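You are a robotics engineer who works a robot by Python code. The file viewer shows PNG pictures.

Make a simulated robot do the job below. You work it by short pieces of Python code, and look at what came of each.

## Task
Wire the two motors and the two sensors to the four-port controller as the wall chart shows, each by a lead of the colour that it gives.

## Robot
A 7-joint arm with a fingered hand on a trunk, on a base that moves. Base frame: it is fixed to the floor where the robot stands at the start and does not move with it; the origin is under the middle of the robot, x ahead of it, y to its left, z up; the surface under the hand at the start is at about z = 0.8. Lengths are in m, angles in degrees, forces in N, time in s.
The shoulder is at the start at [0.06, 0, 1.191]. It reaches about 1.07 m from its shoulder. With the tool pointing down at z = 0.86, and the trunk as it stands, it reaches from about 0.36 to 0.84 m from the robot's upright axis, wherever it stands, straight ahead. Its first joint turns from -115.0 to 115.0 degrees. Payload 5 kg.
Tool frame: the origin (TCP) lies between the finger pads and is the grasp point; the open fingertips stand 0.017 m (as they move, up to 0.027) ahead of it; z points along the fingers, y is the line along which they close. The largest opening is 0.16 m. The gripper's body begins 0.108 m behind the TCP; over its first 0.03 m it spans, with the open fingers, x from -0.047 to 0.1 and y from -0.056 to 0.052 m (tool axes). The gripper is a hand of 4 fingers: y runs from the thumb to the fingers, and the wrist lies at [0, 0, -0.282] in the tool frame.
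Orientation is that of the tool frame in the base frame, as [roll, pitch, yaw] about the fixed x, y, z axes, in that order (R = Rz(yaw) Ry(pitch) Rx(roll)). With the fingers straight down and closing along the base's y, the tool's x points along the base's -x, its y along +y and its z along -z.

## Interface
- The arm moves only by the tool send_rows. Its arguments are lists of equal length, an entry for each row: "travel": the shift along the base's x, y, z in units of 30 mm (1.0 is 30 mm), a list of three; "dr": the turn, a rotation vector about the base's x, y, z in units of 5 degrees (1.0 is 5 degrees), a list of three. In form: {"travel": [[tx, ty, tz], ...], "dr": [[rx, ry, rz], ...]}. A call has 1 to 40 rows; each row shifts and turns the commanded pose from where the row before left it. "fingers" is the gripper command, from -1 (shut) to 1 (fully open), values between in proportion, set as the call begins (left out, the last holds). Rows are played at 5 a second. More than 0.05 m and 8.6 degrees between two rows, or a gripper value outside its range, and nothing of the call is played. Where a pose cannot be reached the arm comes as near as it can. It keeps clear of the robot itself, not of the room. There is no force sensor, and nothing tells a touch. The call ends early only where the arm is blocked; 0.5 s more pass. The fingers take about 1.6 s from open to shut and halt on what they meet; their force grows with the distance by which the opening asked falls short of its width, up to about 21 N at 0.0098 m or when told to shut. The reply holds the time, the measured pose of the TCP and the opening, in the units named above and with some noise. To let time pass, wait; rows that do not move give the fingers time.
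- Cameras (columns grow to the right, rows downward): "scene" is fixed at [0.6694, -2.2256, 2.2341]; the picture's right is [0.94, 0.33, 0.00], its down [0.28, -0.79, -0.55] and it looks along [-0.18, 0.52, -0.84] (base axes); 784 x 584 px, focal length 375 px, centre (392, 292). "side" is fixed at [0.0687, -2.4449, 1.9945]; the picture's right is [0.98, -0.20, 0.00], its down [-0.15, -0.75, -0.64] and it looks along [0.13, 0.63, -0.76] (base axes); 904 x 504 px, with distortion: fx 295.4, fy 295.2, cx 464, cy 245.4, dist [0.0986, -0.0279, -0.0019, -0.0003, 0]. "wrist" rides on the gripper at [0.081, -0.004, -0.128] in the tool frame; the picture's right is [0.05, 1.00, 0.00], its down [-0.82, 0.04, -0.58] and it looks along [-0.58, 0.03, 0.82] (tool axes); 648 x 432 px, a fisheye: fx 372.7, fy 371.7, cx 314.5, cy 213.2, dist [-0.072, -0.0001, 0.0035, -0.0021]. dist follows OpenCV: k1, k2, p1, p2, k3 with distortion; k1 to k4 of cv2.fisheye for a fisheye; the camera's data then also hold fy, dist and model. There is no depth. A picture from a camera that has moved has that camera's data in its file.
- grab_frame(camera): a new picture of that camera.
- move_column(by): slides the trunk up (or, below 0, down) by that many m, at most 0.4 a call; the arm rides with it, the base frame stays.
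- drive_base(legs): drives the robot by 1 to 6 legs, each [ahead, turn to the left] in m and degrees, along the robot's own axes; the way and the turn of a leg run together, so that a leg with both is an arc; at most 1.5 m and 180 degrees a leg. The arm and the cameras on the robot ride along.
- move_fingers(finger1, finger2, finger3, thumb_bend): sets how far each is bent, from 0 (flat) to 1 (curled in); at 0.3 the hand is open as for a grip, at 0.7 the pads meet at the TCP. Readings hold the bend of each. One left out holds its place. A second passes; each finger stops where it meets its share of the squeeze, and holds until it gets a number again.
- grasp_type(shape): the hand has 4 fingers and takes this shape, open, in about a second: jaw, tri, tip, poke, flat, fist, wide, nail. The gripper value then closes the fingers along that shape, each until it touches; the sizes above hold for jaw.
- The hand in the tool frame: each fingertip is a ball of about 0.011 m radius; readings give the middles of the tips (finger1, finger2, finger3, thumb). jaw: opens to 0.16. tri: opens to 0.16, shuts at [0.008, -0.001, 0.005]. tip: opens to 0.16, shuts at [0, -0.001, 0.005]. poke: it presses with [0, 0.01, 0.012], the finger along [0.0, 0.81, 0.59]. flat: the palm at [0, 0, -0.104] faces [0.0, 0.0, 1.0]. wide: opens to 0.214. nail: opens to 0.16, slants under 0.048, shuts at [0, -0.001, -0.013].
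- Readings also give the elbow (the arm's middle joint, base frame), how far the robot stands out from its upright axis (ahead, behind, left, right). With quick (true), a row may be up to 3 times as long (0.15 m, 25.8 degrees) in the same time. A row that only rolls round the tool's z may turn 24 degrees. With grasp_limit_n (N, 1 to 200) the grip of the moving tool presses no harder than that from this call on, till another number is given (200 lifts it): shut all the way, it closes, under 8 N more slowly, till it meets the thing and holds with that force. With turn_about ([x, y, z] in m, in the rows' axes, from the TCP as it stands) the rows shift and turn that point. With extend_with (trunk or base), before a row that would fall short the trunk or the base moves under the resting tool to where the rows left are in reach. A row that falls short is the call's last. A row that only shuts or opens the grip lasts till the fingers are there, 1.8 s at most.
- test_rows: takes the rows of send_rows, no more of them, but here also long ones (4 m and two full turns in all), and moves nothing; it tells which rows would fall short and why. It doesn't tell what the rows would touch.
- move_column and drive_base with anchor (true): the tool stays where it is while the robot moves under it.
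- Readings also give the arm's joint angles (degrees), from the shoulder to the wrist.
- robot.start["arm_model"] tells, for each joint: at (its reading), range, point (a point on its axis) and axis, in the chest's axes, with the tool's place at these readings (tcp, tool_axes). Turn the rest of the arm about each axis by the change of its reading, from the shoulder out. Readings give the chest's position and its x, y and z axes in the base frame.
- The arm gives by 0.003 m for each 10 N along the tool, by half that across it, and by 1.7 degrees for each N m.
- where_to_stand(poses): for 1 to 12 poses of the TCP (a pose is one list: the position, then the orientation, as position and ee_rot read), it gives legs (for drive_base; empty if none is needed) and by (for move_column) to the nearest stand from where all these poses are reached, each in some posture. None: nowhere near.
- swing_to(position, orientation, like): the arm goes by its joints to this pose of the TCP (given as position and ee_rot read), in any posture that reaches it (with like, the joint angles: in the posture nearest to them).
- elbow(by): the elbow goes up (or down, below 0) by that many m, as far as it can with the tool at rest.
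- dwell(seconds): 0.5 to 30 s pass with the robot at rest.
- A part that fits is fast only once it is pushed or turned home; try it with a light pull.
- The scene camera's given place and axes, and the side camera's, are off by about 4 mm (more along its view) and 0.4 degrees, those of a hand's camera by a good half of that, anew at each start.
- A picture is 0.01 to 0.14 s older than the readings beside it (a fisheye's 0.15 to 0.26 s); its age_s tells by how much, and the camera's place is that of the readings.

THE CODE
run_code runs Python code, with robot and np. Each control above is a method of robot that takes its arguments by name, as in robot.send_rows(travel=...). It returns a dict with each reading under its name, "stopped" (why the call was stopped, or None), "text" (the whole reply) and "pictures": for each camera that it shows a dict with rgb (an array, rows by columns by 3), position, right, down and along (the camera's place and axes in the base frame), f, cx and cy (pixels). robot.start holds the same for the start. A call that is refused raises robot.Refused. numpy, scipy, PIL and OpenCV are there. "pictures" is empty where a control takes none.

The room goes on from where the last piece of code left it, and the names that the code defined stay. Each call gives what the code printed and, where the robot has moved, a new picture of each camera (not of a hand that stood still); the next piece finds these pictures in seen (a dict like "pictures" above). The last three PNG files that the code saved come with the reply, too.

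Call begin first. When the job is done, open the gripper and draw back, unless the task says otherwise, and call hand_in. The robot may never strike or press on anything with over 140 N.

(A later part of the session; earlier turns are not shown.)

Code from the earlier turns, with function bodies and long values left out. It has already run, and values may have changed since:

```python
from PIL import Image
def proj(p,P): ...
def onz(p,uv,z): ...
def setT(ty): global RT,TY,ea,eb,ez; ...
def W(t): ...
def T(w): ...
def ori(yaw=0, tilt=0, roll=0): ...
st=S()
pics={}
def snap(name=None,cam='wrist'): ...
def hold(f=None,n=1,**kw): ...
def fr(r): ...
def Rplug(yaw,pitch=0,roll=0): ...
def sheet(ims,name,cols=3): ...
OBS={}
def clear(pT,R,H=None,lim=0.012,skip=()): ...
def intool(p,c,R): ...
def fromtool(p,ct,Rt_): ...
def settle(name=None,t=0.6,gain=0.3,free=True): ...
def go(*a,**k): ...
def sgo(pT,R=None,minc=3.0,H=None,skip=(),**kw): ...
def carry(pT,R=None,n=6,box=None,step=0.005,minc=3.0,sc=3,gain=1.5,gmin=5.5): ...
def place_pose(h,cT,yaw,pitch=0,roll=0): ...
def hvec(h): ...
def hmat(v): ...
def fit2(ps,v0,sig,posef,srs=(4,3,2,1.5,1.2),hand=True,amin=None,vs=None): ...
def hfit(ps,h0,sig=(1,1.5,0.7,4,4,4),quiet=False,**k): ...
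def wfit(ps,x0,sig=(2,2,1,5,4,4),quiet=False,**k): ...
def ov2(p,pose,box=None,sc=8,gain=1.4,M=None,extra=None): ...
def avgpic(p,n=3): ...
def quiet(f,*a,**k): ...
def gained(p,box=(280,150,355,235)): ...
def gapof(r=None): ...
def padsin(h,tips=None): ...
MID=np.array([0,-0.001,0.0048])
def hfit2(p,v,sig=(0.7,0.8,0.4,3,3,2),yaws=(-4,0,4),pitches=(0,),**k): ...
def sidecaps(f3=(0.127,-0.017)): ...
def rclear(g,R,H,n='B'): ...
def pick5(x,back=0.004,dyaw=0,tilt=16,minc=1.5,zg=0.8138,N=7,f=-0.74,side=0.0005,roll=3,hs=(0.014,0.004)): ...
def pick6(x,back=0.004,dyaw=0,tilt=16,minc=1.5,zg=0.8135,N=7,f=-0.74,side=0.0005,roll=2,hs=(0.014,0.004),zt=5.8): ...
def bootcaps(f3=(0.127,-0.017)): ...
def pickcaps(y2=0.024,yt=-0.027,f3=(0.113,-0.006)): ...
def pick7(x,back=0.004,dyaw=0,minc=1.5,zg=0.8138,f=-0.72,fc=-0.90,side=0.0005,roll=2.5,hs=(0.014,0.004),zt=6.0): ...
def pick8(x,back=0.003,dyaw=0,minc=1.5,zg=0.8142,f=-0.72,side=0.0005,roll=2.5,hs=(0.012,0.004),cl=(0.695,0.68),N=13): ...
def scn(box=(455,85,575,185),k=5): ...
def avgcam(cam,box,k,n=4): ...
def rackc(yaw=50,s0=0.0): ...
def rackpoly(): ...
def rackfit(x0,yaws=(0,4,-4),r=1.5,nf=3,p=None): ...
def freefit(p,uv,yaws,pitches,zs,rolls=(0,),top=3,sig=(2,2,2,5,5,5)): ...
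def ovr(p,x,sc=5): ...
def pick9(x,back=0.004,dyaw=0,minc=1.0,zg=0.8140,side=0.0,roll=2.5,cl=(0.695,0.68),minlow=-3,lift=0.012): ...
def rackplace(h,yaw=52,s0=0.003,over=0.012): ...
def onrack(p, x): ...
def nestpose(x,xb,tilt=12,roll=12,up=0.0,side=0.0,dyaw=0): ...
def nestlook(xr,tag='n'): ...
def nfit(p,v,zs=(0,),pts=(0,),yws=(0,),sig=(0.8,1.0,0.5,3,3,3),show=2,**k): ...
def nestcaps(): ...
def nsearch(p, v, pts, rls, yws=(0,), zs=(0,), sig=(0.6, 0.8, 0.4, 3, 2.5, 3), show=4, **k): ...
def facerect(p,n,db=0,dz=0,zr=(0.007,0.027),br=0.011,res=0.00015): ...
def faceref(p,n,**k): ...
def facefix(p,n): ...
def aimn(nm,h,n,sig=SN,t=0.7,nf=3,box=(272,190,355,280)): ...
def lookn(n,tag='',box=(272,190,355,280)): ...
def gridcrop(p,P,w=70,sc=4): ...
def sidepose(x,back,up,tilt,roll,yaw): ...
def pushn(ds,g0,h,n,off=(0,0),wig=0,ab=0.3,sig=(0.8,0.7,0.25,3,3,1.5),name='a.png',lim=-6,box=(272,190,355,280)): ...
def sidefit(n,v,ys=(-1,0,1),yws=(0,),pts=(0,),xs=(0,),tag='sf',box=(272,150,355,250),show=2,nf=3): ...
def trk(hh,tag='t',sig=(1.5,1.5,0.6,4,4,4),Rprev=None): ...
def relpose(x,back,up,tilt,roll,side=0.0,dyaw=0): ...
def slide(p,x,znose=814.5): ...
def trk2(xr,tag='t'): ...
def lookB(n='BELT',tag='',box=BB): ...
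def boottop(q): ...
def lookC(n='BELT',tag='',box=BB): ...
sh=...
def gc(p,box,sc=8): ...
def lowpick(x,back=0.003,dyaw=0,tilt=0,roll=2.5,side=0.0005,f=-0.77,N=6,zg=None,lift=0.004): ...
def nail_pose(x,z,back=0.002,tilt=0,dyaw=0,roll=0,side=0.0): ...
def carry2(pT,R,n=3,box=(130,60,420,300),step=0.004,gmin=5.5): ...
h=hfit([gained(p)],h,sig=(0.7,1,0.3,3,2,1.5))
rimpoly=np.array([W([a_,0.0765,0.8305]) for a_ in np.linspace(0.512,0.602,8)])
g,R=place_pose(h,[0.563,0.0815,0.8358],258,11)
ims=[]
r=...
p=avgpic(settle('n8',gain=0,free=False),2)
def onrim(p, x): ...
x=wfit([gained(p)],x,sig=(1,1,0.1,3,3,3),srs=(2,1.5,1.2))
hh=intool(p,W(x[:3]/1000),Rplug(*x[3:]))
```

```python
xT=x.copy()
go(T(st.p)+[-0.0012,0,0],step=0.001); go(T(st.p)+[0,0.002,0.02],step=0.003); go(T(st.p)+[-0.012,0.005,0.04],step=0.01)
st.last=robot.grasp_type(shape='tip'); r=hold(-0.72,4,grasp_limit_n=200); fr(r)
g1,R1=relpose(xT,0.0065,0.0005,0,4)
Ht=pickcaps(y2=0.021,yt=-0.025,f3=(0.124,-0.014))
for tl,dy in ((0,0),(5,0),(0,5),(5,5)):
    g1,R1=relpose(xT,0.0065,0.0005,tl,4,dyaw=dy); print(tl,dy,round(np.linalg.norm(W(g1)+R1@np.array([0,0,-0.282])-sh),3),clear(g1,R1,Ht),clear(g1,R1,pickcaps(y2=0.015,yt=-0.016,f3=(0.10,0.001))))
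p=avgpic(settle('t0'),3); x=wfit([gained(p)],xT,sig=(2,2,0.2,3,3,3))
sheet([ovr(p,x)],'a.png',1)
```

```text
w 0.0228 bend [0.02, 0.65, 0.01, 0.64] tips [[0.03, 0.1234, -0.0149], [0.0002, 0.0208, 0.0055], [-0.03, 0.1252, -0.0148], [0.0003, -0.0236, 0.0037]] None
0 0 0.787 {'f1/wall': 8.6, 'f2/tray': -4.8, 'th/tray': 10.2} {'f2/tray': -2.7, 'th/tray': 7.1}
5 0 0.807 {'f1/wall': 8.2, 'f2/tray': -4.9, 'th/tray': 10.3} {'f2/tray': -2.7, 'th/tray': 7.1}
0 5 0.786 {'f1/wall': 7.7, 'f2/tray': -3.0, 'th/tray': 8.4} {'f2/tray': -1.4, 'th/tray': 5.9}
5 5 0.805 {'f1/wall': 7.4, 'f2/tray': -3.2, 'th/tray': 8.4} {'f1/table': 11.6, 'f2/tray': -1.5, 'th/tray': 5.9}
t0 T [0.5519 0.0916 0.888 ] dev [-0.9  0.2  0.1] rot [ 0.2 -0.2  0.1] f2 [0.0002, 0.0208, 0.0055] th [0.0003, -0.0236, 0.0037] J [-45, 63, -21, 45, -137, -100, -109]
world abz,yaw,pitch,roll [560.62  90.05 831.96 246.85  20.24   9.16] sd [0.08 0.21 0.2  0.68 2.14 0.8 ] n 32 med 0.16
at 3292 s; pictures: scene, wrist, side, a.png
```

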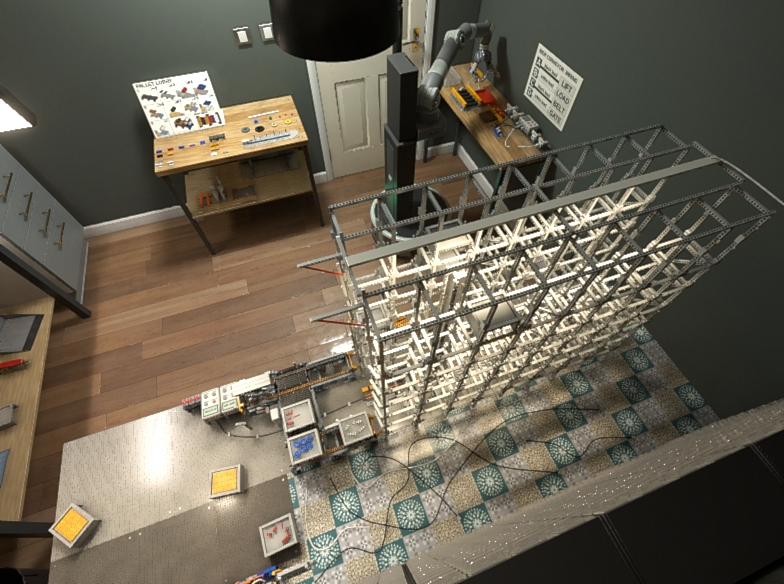

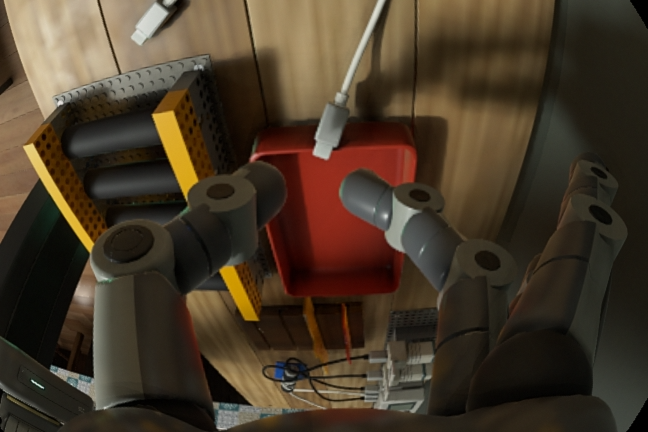

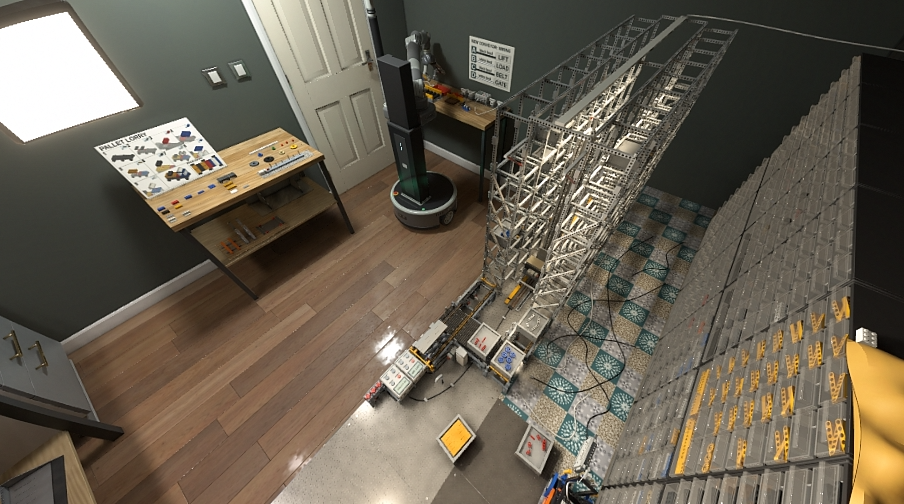

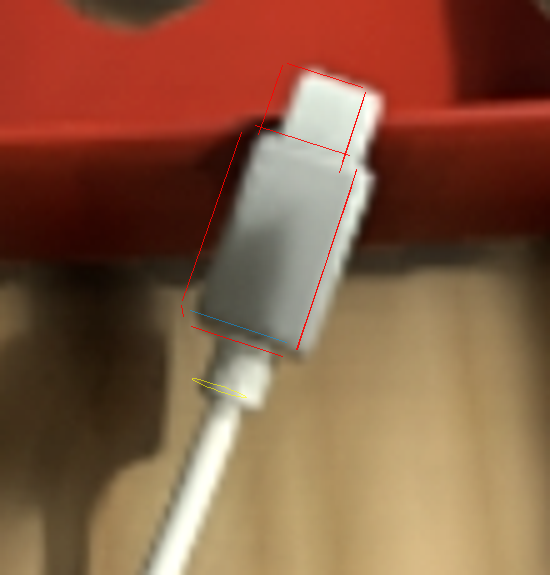

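```python
x=freefit(p,(331,124),(246,),(14,20),(828,830),rolls=(0,6),top=3)
def onrim2(p,x):
    uv=proj(p,W(np.array(x[:3])/1000)); best=None
    for z in np.arange(0.820,0.842,0.0002):
        c=T(onz(p,uv,z)); Rp=RT.T@Rplug(*x[3:]); q=c+Rp@np.array([0,0,-0.0031]); s=(0.0755-q[1])/Rp[1,0]; e=q[2]+s*Rp[2,0]-0.8305
        if best is None or abs(e)<best[0]: best=(abs(e),c,s)
    print('rim at x=%.1f'%(best[2]*1000)); return np.r_[best[1]*1000,x[3:]]
x=onrim2(p,x); x=wfit([gained(p)],x,sig=(1,1,0.1,3,3,3),srs=(2,1.5,1.2))
for tl,dy in ((-10,0),(-10,4),(-6,4)):
    g1,R1=relpose(x,0.005,0.0005,tl,3,dyaw=dy); print(tl,dy,round(np.linalg.norm(W(g1)+R1@np.array([0,0,-0.282])-sh),3),clear(g1,R1,Ht),clear(g1,R1,pickcaps(y2=0.015,yt=-0.016,f3=(0.10,0.001))))
sheet([ovr(p,x)],'a.png',1)
```

```text
s 251 n 69 [559.   90.6 831.4 245.3  21.5   9.5]
  s 244 n 69 [559.   90.6 831.4 245.2  21.6   9.6]
  s 234 n 60 [559.   90.4 831.2 245.4  21.    9.5]
rim at x=14.0
world abz,yaw,pitch,roll [558.99  89.21 828.21 245.22  22.36   9.16] sd [0.06 0.16 0.1  0.45 1.95 0.6 ] n 53 med 0.13
-10 0 0.761 {'th/table': 10.9, 'f2/tray': -5.3} {'th/table': 11.3, 'f2/tray': -3.0, 'th/tray': 9.2}
-10 4 0.761 {'th/table': 11.5, 'f1/wall': 10.9, 'f2/tray': -3.8, 'th/tray': 11.3} {'th/table': 11.7, 'f2/tray': -1.8, 'th/tray': 8.3}
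-6 4 0.778 {'th/table': 11.5, 'f1/wall': 10.6, 'f2/tray': -3.5, 'th/tray': 11.3} {'f1/table': 10.7, 'th/table': 11.7, 'f2/tray': -1.5, 'th/tray': 8.3}
at 3292 s; pictures: a.png
```

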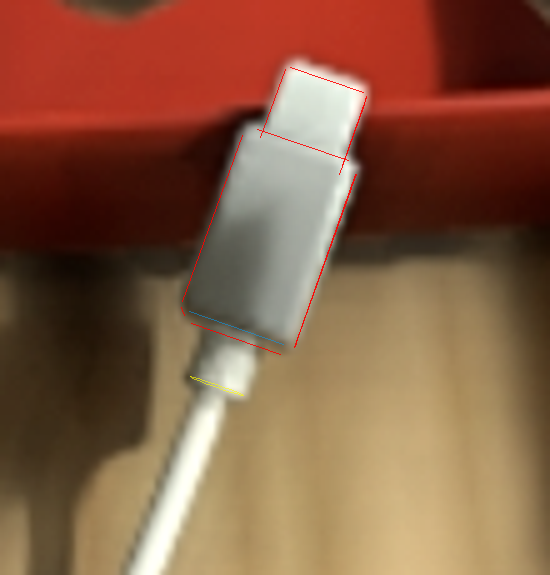

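```python
OBS['tray']=(np.array([0.557,0.0,0.8165]),np.array([0.048,0.0768,0.0145]),np.eye(3))
hold(-0.75,2,grasp_limit_n=200); ims=[]
for up,bk in ((0.022,0.008),(0.011,0.0075)):
    g1,R1=relpose(x,bk,up,-10,3,dyaw=7,side=-0.0003); sgo(g1,R1,step=0.010,astep=4,minc=1)
    x,hh,mid=trk2(x); ims.append(trk2.im)
sheet(ims,'a.png',2)
```

```text
clear {'f1/wall': 5.8}
s 182 [557.9  88.7 828.2 245.5  20.6   8.4] h [-13.8  -3.3  24.9   8.4  -6.5   5.6] mid [-10.9   3.2  21.7] pads [-13.6  24.   18.3] [ -8.4 -18.5  24.2] dev [ 0.   1.3 -0.6]
clear {'f1/wall': 7.5, 'f2/tray': 4.9}
s 151 [558.   88.1 828.2 246.3  16.5   8.7] h [-10.5  -1.7  14.4   6.   -6.2   6.5] mid [-9.4  0.9 10.6] pads [-12.   21.7   6.8] [ -7.  -20.8  13.3] dev [ 0.1  0.7 -0.2]
at 3297 s; pictures: scene, wrist, side, a.png
```

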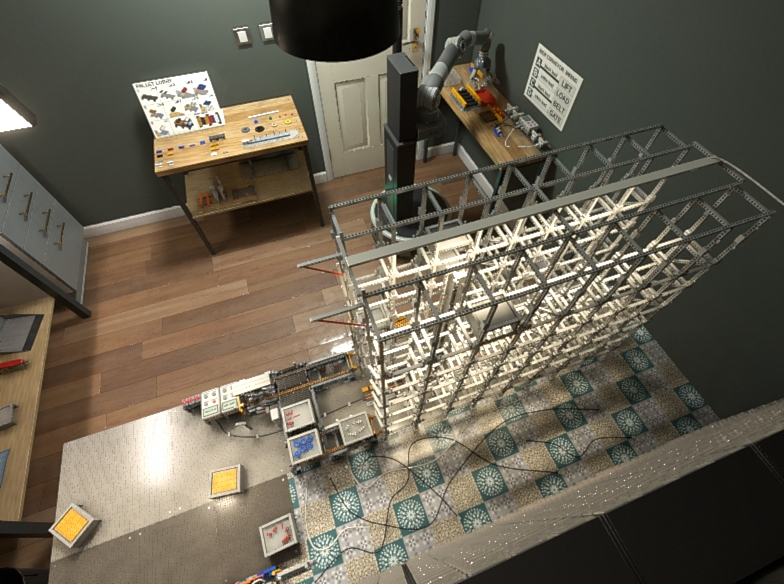

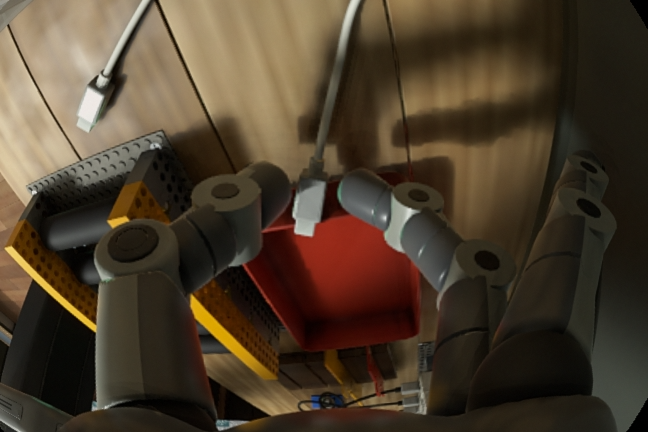

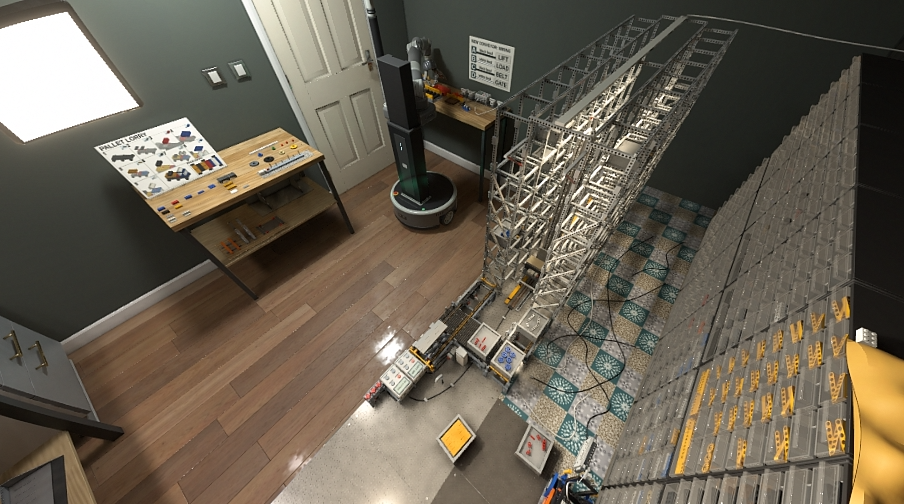

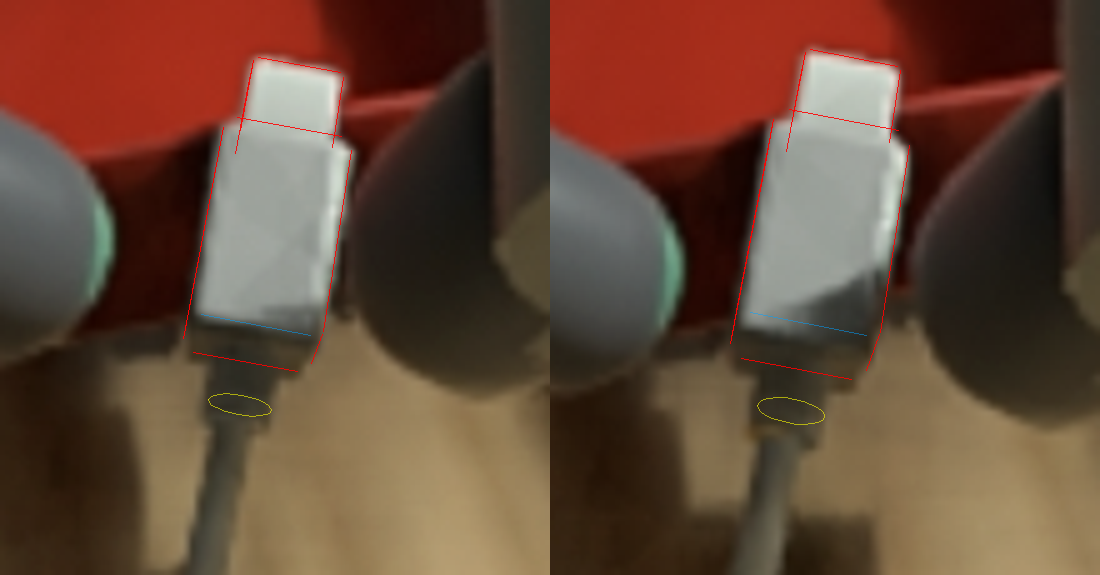

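```python
def relpose(x,back,up,tilt,roll,side=0.0,dyaw=0):
    Rp=Rplug(*x[3:6]); Rh=Rp@RT.T@ori(dyaw,tilt,roll); c=T(W(np.array(x[:3])/1000)+Rp@np.array([-back,side,up])); return c-T(Rh@MID),Rh
xm=wfit([gained(pics['t0']),gained(trk2.p)],x,sig=(2,2,2,3,3,3),srs=(3,2,1.5,1.2))
pp=trk2.p; c=T(onz(pp,proj(pp,W(x[:3]/1000)),0.8295))*1000; x=np.r_[c,245.8,19,8.7]; ims=[]
for up,bk in ((0.006,0.0065),(0.0005,0.006)):
    g1,R1=relpose(x,bk,up,-7,3,dyaw=6,side=-0.0003); g1=g1-np.clip(pp['dev']/1000,-0.001,0.001); sgo(g1,R1,step=0.003,astep=2,minc=-1.5)
    x,hh,mid=trk2(x); ims.append(trk2.im); pp=trk2.p
sheet(ims,'a.png',2)
```

```text
world abz,yaw,pitch,roll [559.12  91.22 831.48 246.13  14.3    9.42] sd [0.08 0.35 0.42 0.25 0.9  0.57] n 113 med 0.24
clear {'f2/tray': 3.6}
s 141 [557.5  89.6 829.5 246.5  20.8   8.9] h [-5.8 -2.3 10.4  9.2 -4.9 -2.8] mid [-5.   0.6  6.5] pads [-7.1 21.7  6.1] [ -3.  -21.3   5.7] dev [-0.6 -0.3  0.7]
clear {'f2/tray': 2.2}
s 176 [558.7  88.9 829.5 245.4  21.6   7.9] h [-6.6  0.1  5.   8.4 -6.6 -4.4] mid [-6.4 -1.9  1. ] pads [-9.1 19.1  1.3] [ -3.8 -23.7  -0.4] dev [-0.7  0.   0.7]
at 3300 s; pictures: scene, wrist, side, a.png
```

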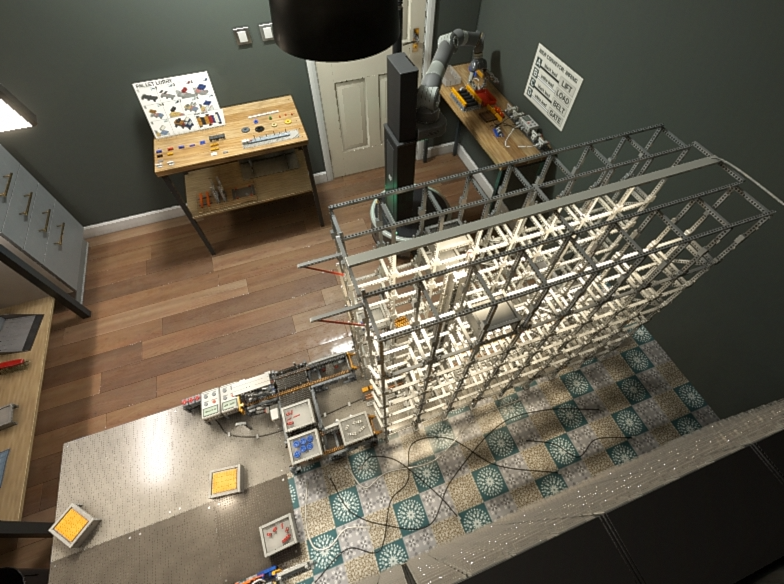

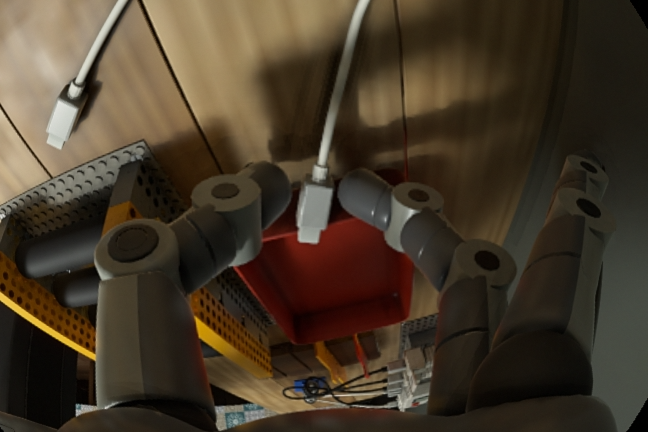

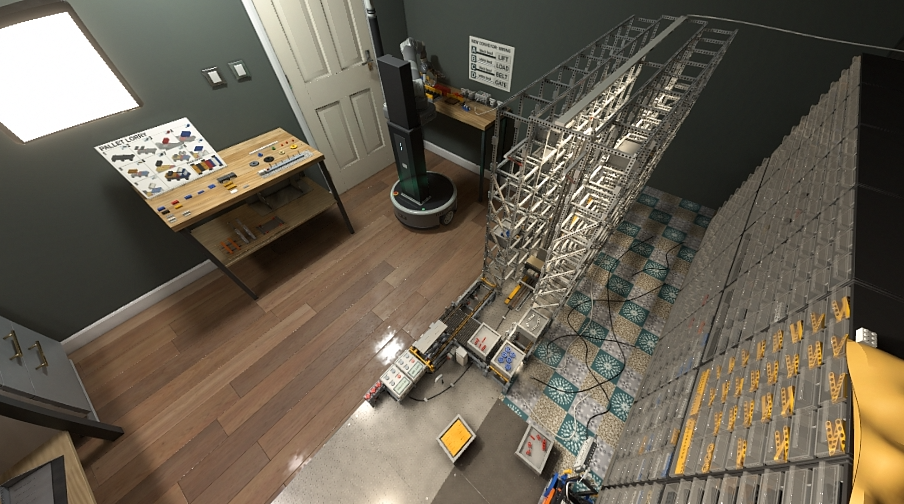

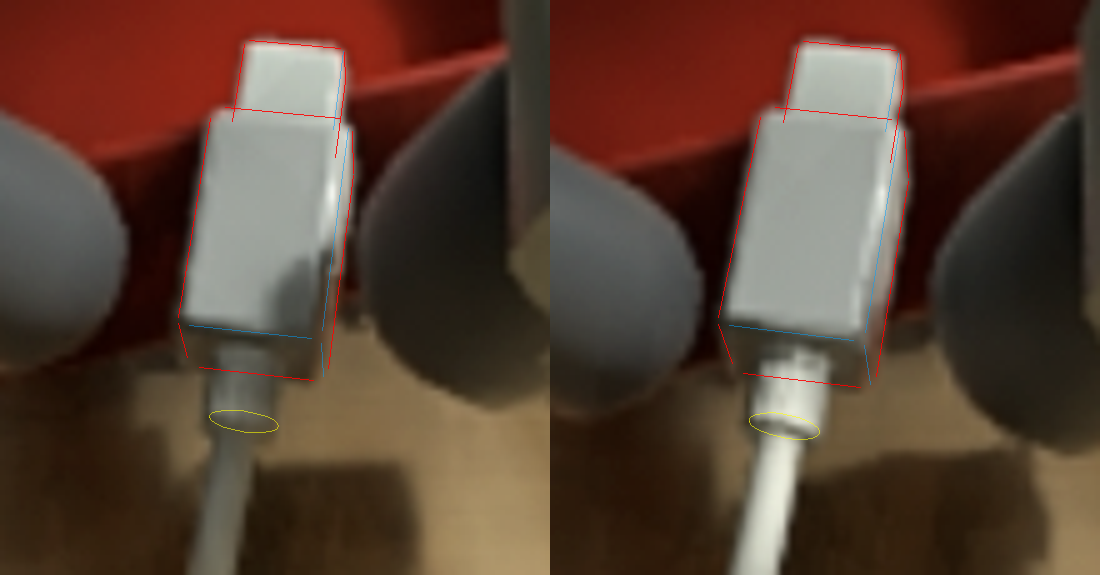

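```python
Rp=RT.T@Rplug(*x[3:]); go(T(st.p)+Rp@np.array([0.0016,0.0008,-0.0003]),step=0.001)
r=hold(-0.96,1,grasp_limit_n=9); print(gapof(),r['bend'])
go(T(st.p)+[-0.002,0.002,0.008],step=0.002)
st.last=robot.move_fingers(finger1=0,finger3=0); print(gapof(),st.last['bend'])
p=avgpic(settle('g'),3); h=hfit2(p,[-5,-1,5,8,-3,-4],yaws=(-3,0,3),pitches=(0,5))
sheet([ov2(gained(p),fromtool(p,*h),box=(260,150,370,260),sc=6,gain=1.0)],'a.png',1)
```

```text
7.6 [0.13, 0.68, 0.12, 0.68]
7.6 [0.15, 0.68, 0.15, 0.68]
g T [0.5586 0.0967 0.8406] dev [-0.3 -0.   0.7] rot [ 0.1  0.1 -0.3] f2 [0.0002, 0.0155, 0.0056] th [0.0004, -0.0161, 0.0038] J [-52, 66, -28, 49, -143, -89, -103]
h [-5.4 -0.1  4.9  9.1 -4.  -3.5] n 31 med 0.20 pads [-6.7 15.1  1.2] [ -4.4 -16.5   1. ]
at 3305 s; pictures: scene, wrist, side, a.png
```

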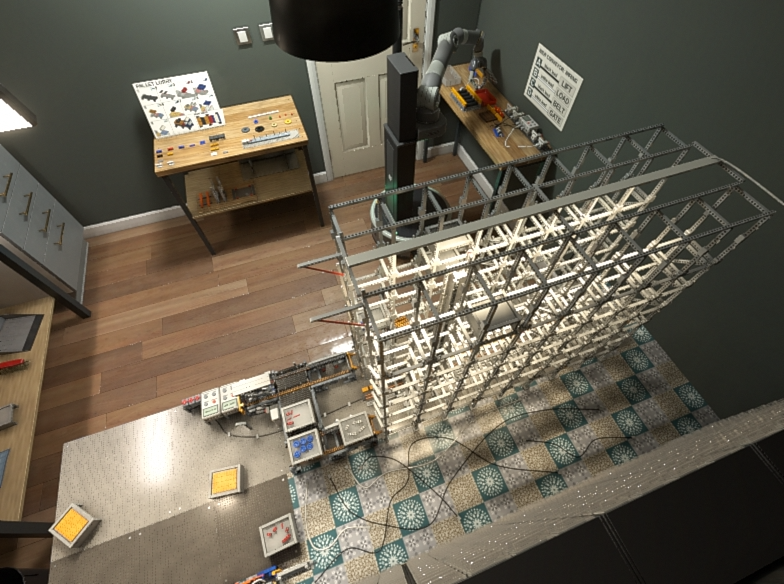

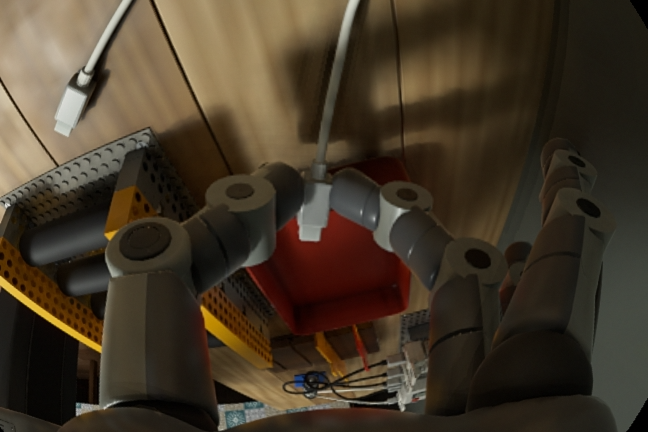

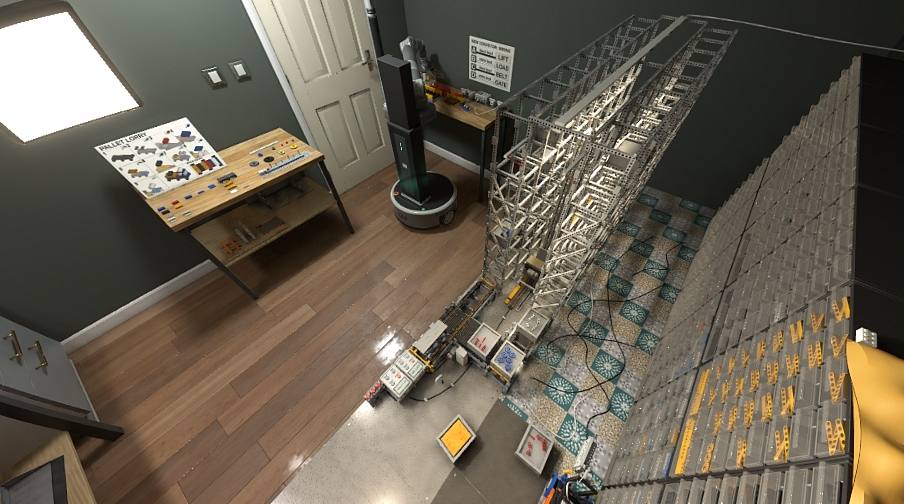

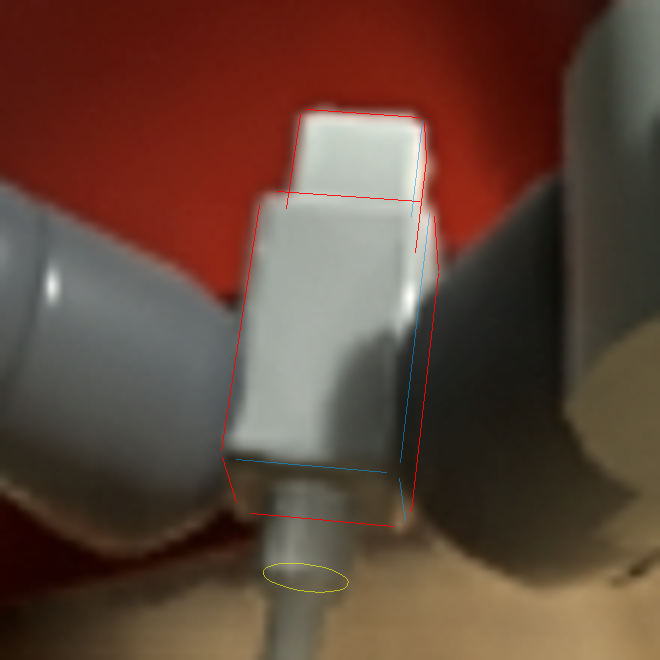

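```python
B4=(270,150,360,255)
def chk(h,tag='g'):
    p=avgpic(quiet(settle,tag,gain=0),2); v=hvec(h); best=None
    for dp in (0,-5,5,10):
        h2=hfit([gained(p)],hmat(v+np.array([0,0,0,dp,0,0])),sig=(1,1,0.3,3,3,2),quiet=True); s=fit2.n/(fit2.med+0.15)
        if best is None or s>best[0]: best=(s,h2)
    h2=best[1]; print(np.round(T(p['tcp']),3),'h',np.round(hvec(h2),1),*padsin(h2),'s %.0f'%best[0],gapof()); chk.im=ov2(gained(p),fromtool(p,*h2),box=B4,sc=4,gain=1.0); chk.p=p; return h2
ims=[]
carry2(np.array([0.553,0.115,0.885]),ori(250,6,8),n=2,step=0.005); h=chk(h); ims.append(chk.im)
if carry.ok: carry2(np.array([0.548,0.14,0.94]),ori(250,2,4),n=2,step=0.005); h=chk(h); ims.append(chk.im)
sheet(ims,'a.png',4); print([round(j) for j in st.last['joint angles']])
```

```text
gaps [np.float64(7.6), np.float64(7.6)]
[0.553 0.115 0.884] h [-5.4 -0.   4.9  9.4 -4.1 -2.1] [-6.7 15.1  0.8] [ -4.4 -16.5   1.5] s 102 7.6
gaps [np.float64(7.6), np.float64(7.6)]
[0.548 0.141 0.94 ] h [-5.5  0.   5.  10.6 -4.3 -1.1] [-6.9 15.   0.7] [ -4.4 -16.5   1.9] s 103 7.6
[-50, 57, -25, 49, -136, -92, -100]
at 3313 s; pictures: scene, wrist, side, a.png
```

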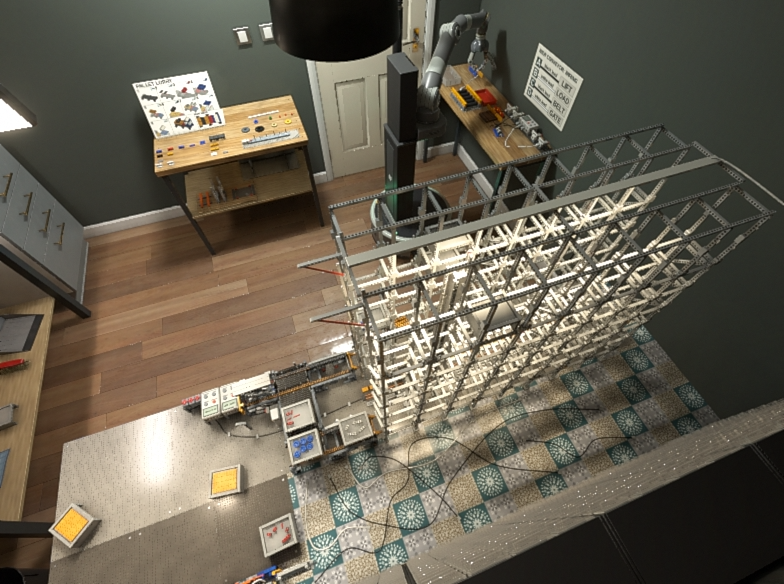

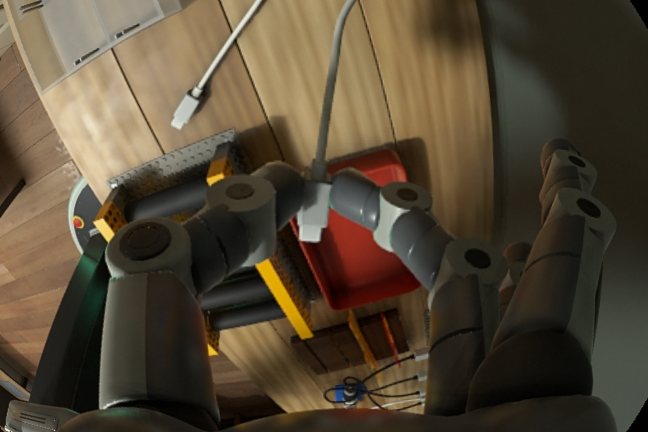

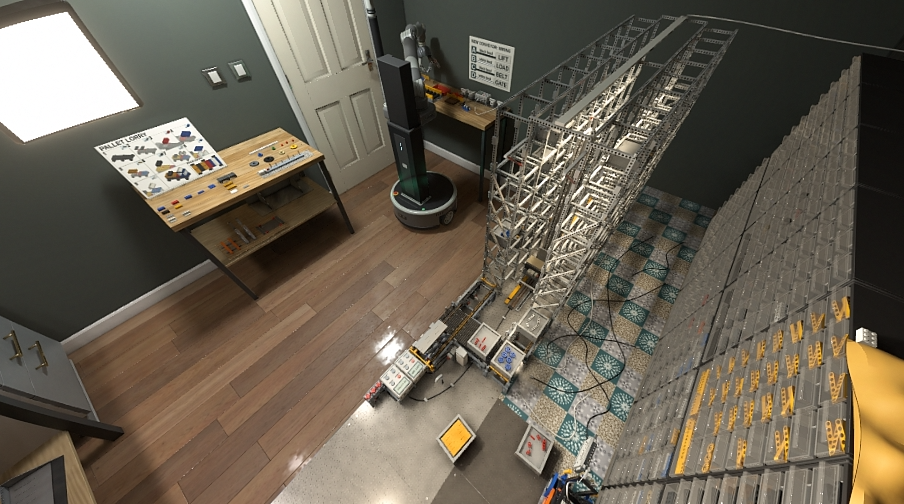

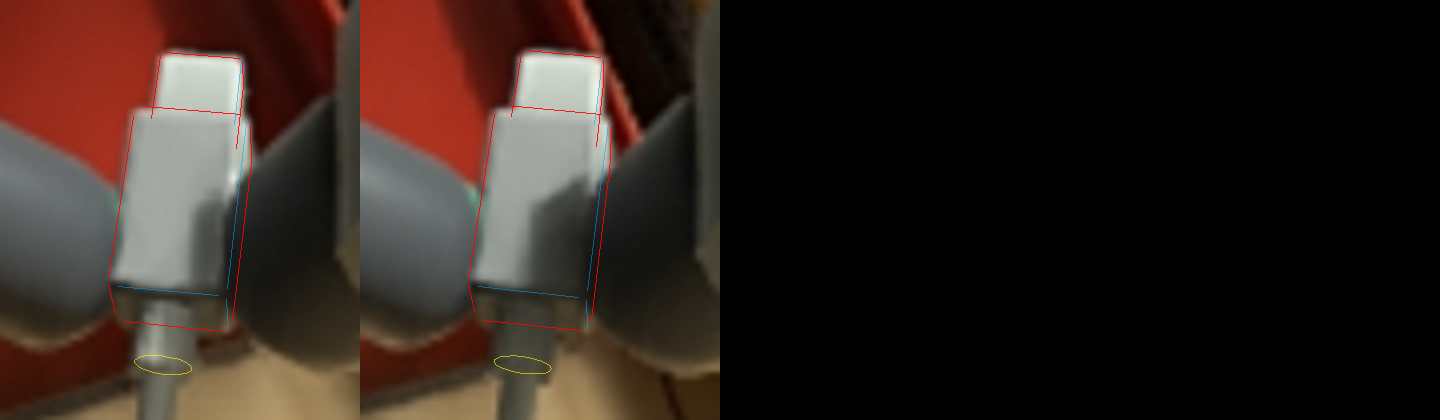

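```python
def col(by):
    r=robot.move_column(by=by); st.last=r; st.p=st.p+np.array([0,0,by]); print('col',r['stopped'],np.round((np.array(r['position'])-st.p)*1000,1),gapof(),r.get('trunk travel left (down, up)'))
ims=[]; W_=[]
for k in range(3):
    col(0.06); h=chk(h); ims.append(chk.im); W_.append(Image.fromarray(gained(chk.p)['rgb']).rotate(180))
    if gapof()<5.5: break
sheet(ims,'a.png',4); sheet(W_,'b.png',3)
```

```text
col None [-1.3  1.6 -0.5] 7.6 [-0.76, 0.23]
[0.548 0.141 1.   ] h [-5.5 -0.1  5.  11.  -3.6 -1.8] [-6.7 15.2  1. ] [ -4.6 -16.4   1.8] s 105 7.6
col None [-0.3  1.2 -0.5] 7.6 [-0.82, 0.17]
[0.548 0.14  1.06 ] h [-5.5  0.2  5.  10.6 -5.2 -1.8] [-7.1 14.7  0.9] [ -4.1 -16.8   1.7] s 117 7.6
col None [-0.9  0.7 -1.8] 7.6 [-0.88, 0.11]
[0.548 0.141 1.12 ] h [-5.5 -0.2  5.  11.7 -3.4 -0.8] [-6.6 15.3  0.8] [ -4.5 -16.3   2.1] s 96 7.6
at 3320 s; pictures: scene, wrist, side, a.png, b.png
```

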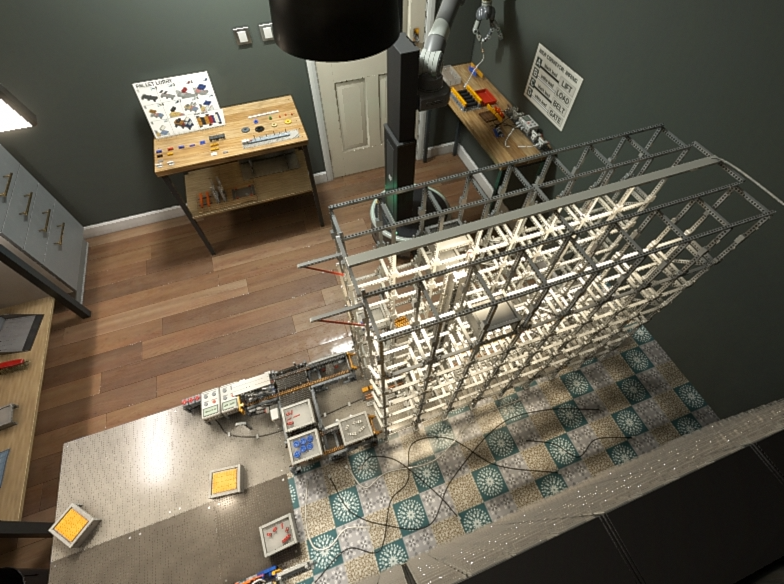

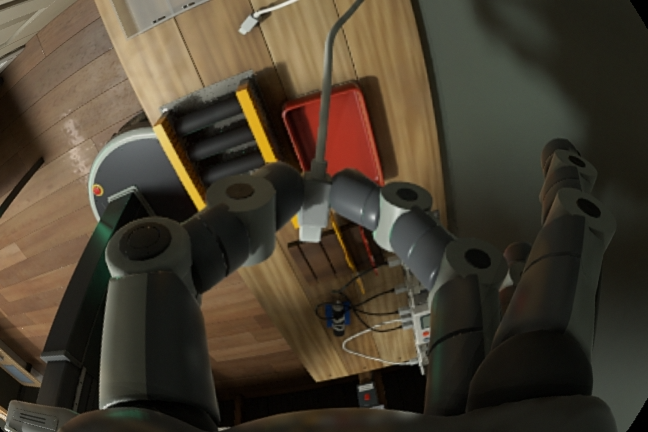

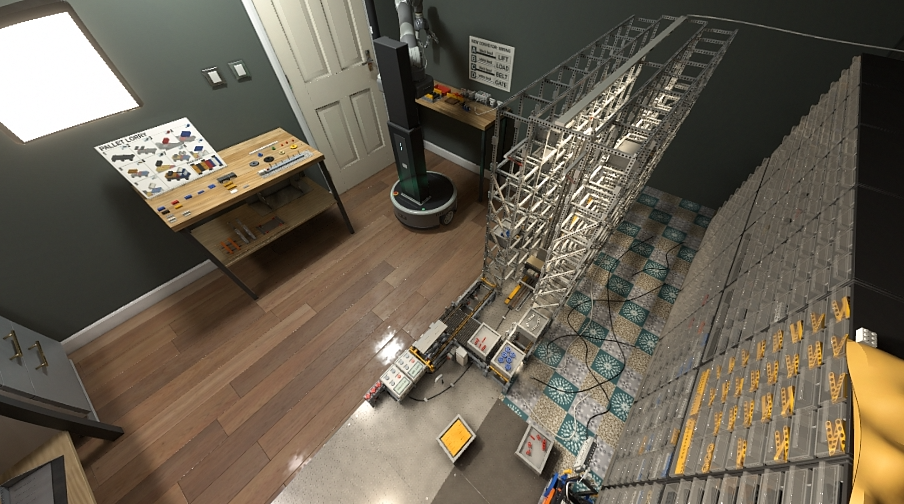

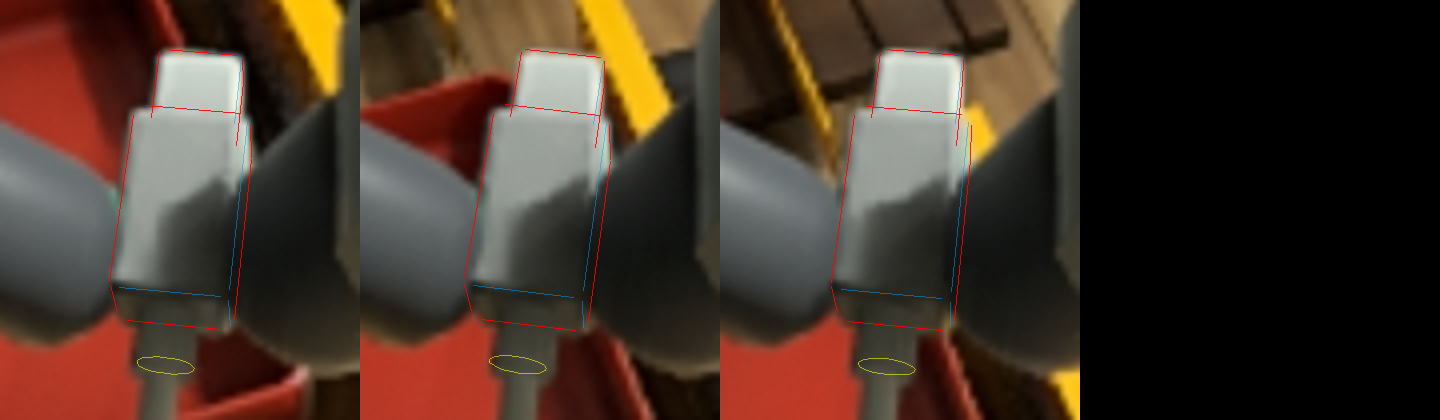

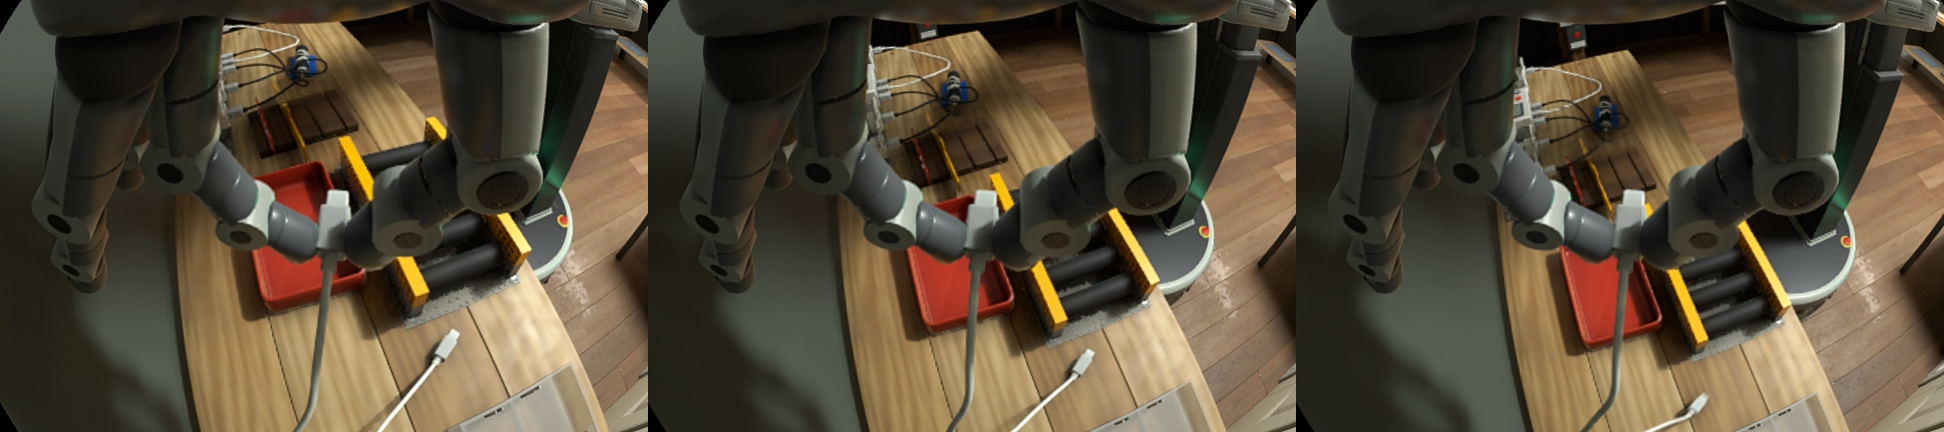

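```python
W_=[]
for by in (0.035,0.035,0.03):
    col(by); st.last=robot.dwell(seconds=0.8); W_.append(Image.fromarray(gained(snap())['rgb']).rotate(180))
carry2(np.array([0.54,0.13,1.27]),st.R,n=1,step=0.005); h=chk(h)
print([round(j) for j in st.last['joint angles']])
sheet(W_,'b.png',3)
s=snap(cam='scene'); Image.fromarray(s['rgb'][0:180,400:580]).resize((900,900),Image.BICUBIC).save('a.png')
```

```text
col None [-0.2  2.6 -2.1] 7.6 [-0.915, 0.075]
col None [ 0.7  1.7 -1.7] 7.6 [-0.95, 0.04]
col None [-1.1  1.7 -1.7] 7.6 [-0.98, 0.01]
gaps [np.float64(7.6)]
[0.54 0.13 1.27] h [-5.4 -0.   5.  13.1 -3.8 -1.3] [-6.6 15.1  1. ] [ -4.3 -16.5   2.1] s 104 7.6
[-50, 53, -27, 50, -134, -96, -99]
at 3330 s; pictures: scene, wrist, side, b.png, a.png
```

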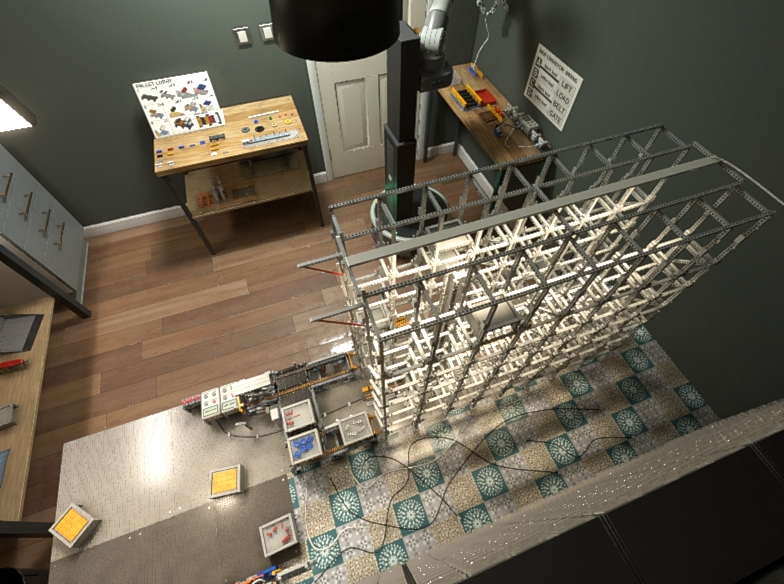

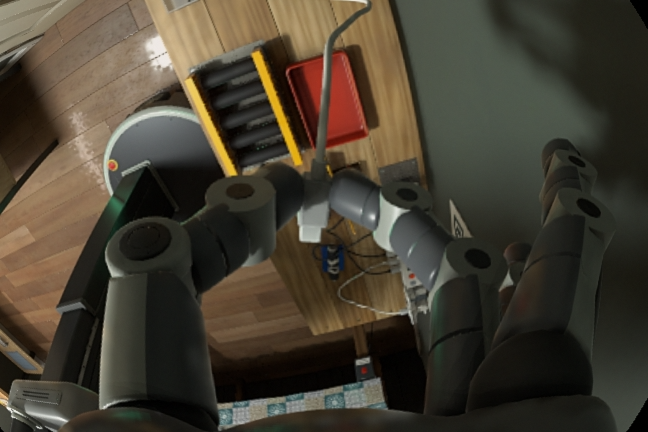

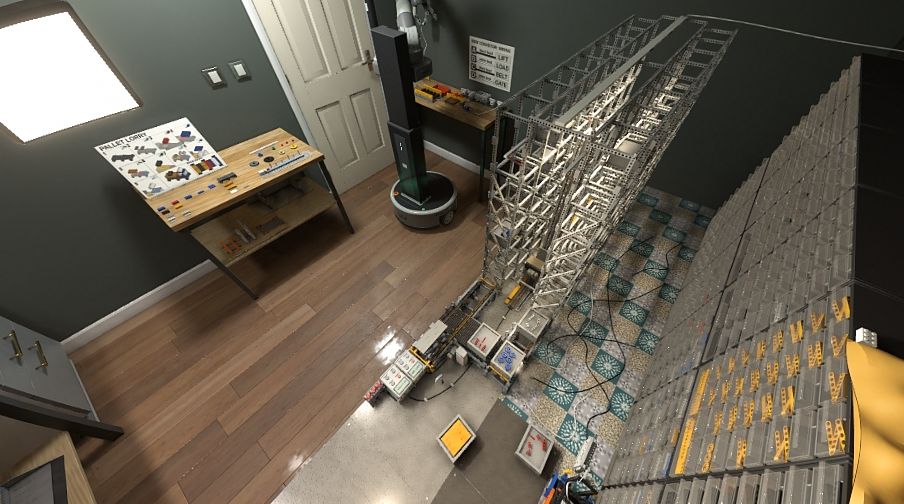

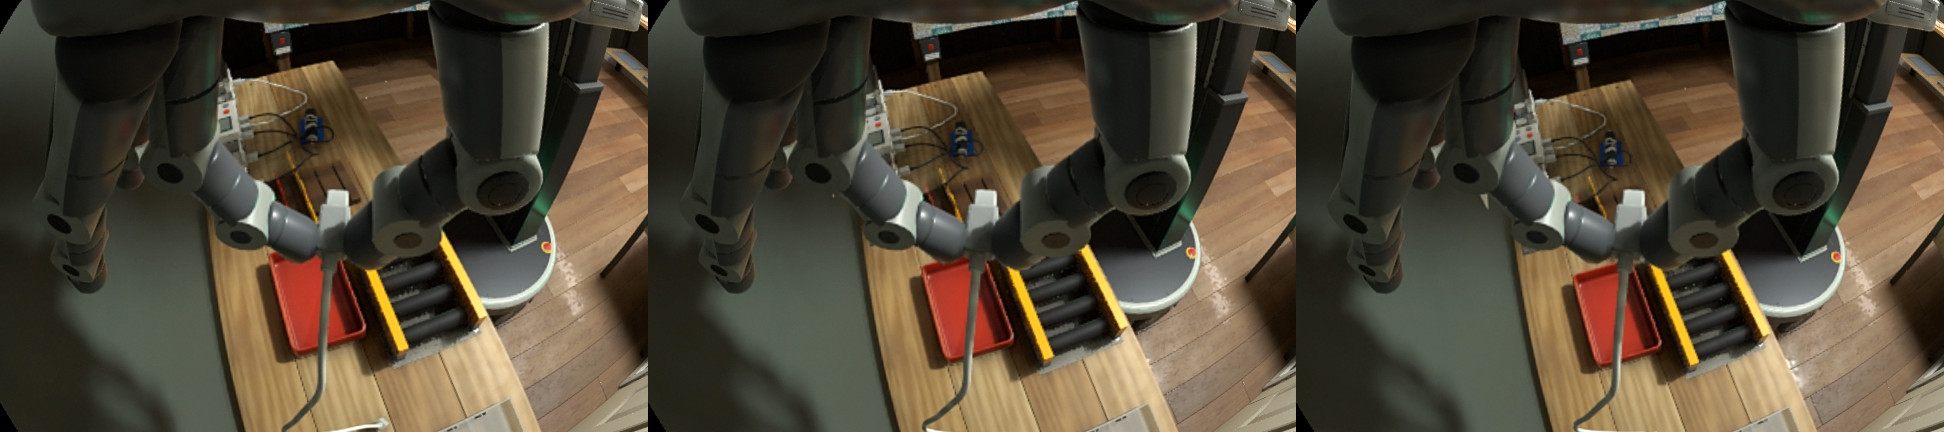

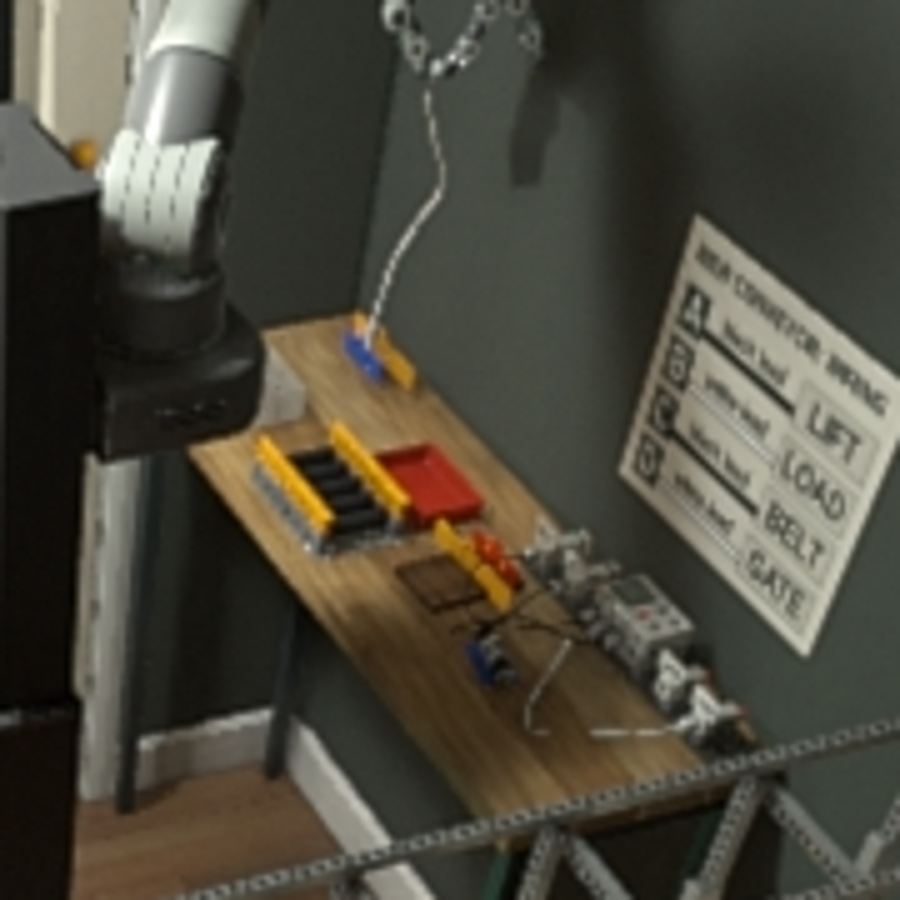

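```python
W_=[]
for pos,yw in [((0.535,-0.02,1.27),200),((0.52,-0.18,1.27),140),((0.51,-0.34,1.27),80),((0.51,-0.46,1.27),40)]:
    r=go(np.array(pos),ori(yw,2,4),step=0.010,astep=4); print(r['stopped'],gapof(),[round(j) for j in r['joint angles']],np.round(T(np.array(r['elbow'])),2))
    if gapof()<5.5: break
st.last=robot.dwell(seconds=1.5); h=chk(h)
s=snap(cam='scene'); s2=snap(cam='side')
sheet([Image.fromarray(s['rgb'][0:180,420:600]).resize((900,900),Image.BICUBIC),Image.fromarray(s2['rgb'][0:130,400:530]).resize((900,900),Image.BICUBIC)],'a.png',2)
```

```text
None 7.6 [-52, 42, -39, 75, -132, -88, -69] [ 0.17 -0.11  1.64]
None 7.6 [-49, 37, -52, 90, -127, -85, -32] [ 0.16 -0.14  1.67]
None 7.6 [-39, 37, -62, 96, -119, -86, 4] [ 0.19 -0.18  1.67]
None 7.6 [-26, 41, -65, 94, -112, -89, 30] [ 0.23 -0.22  1.65]
[ 0.511 -0.46   1.27 ] h [-5.   0.5  4.9 14.8 -3.7 -1.3] [-6.2 14.6  1. ] [ -3.9 -17.    2. ] s 106 7.6
at 3347 s; pictures: scene, wrist, side, a.png
```

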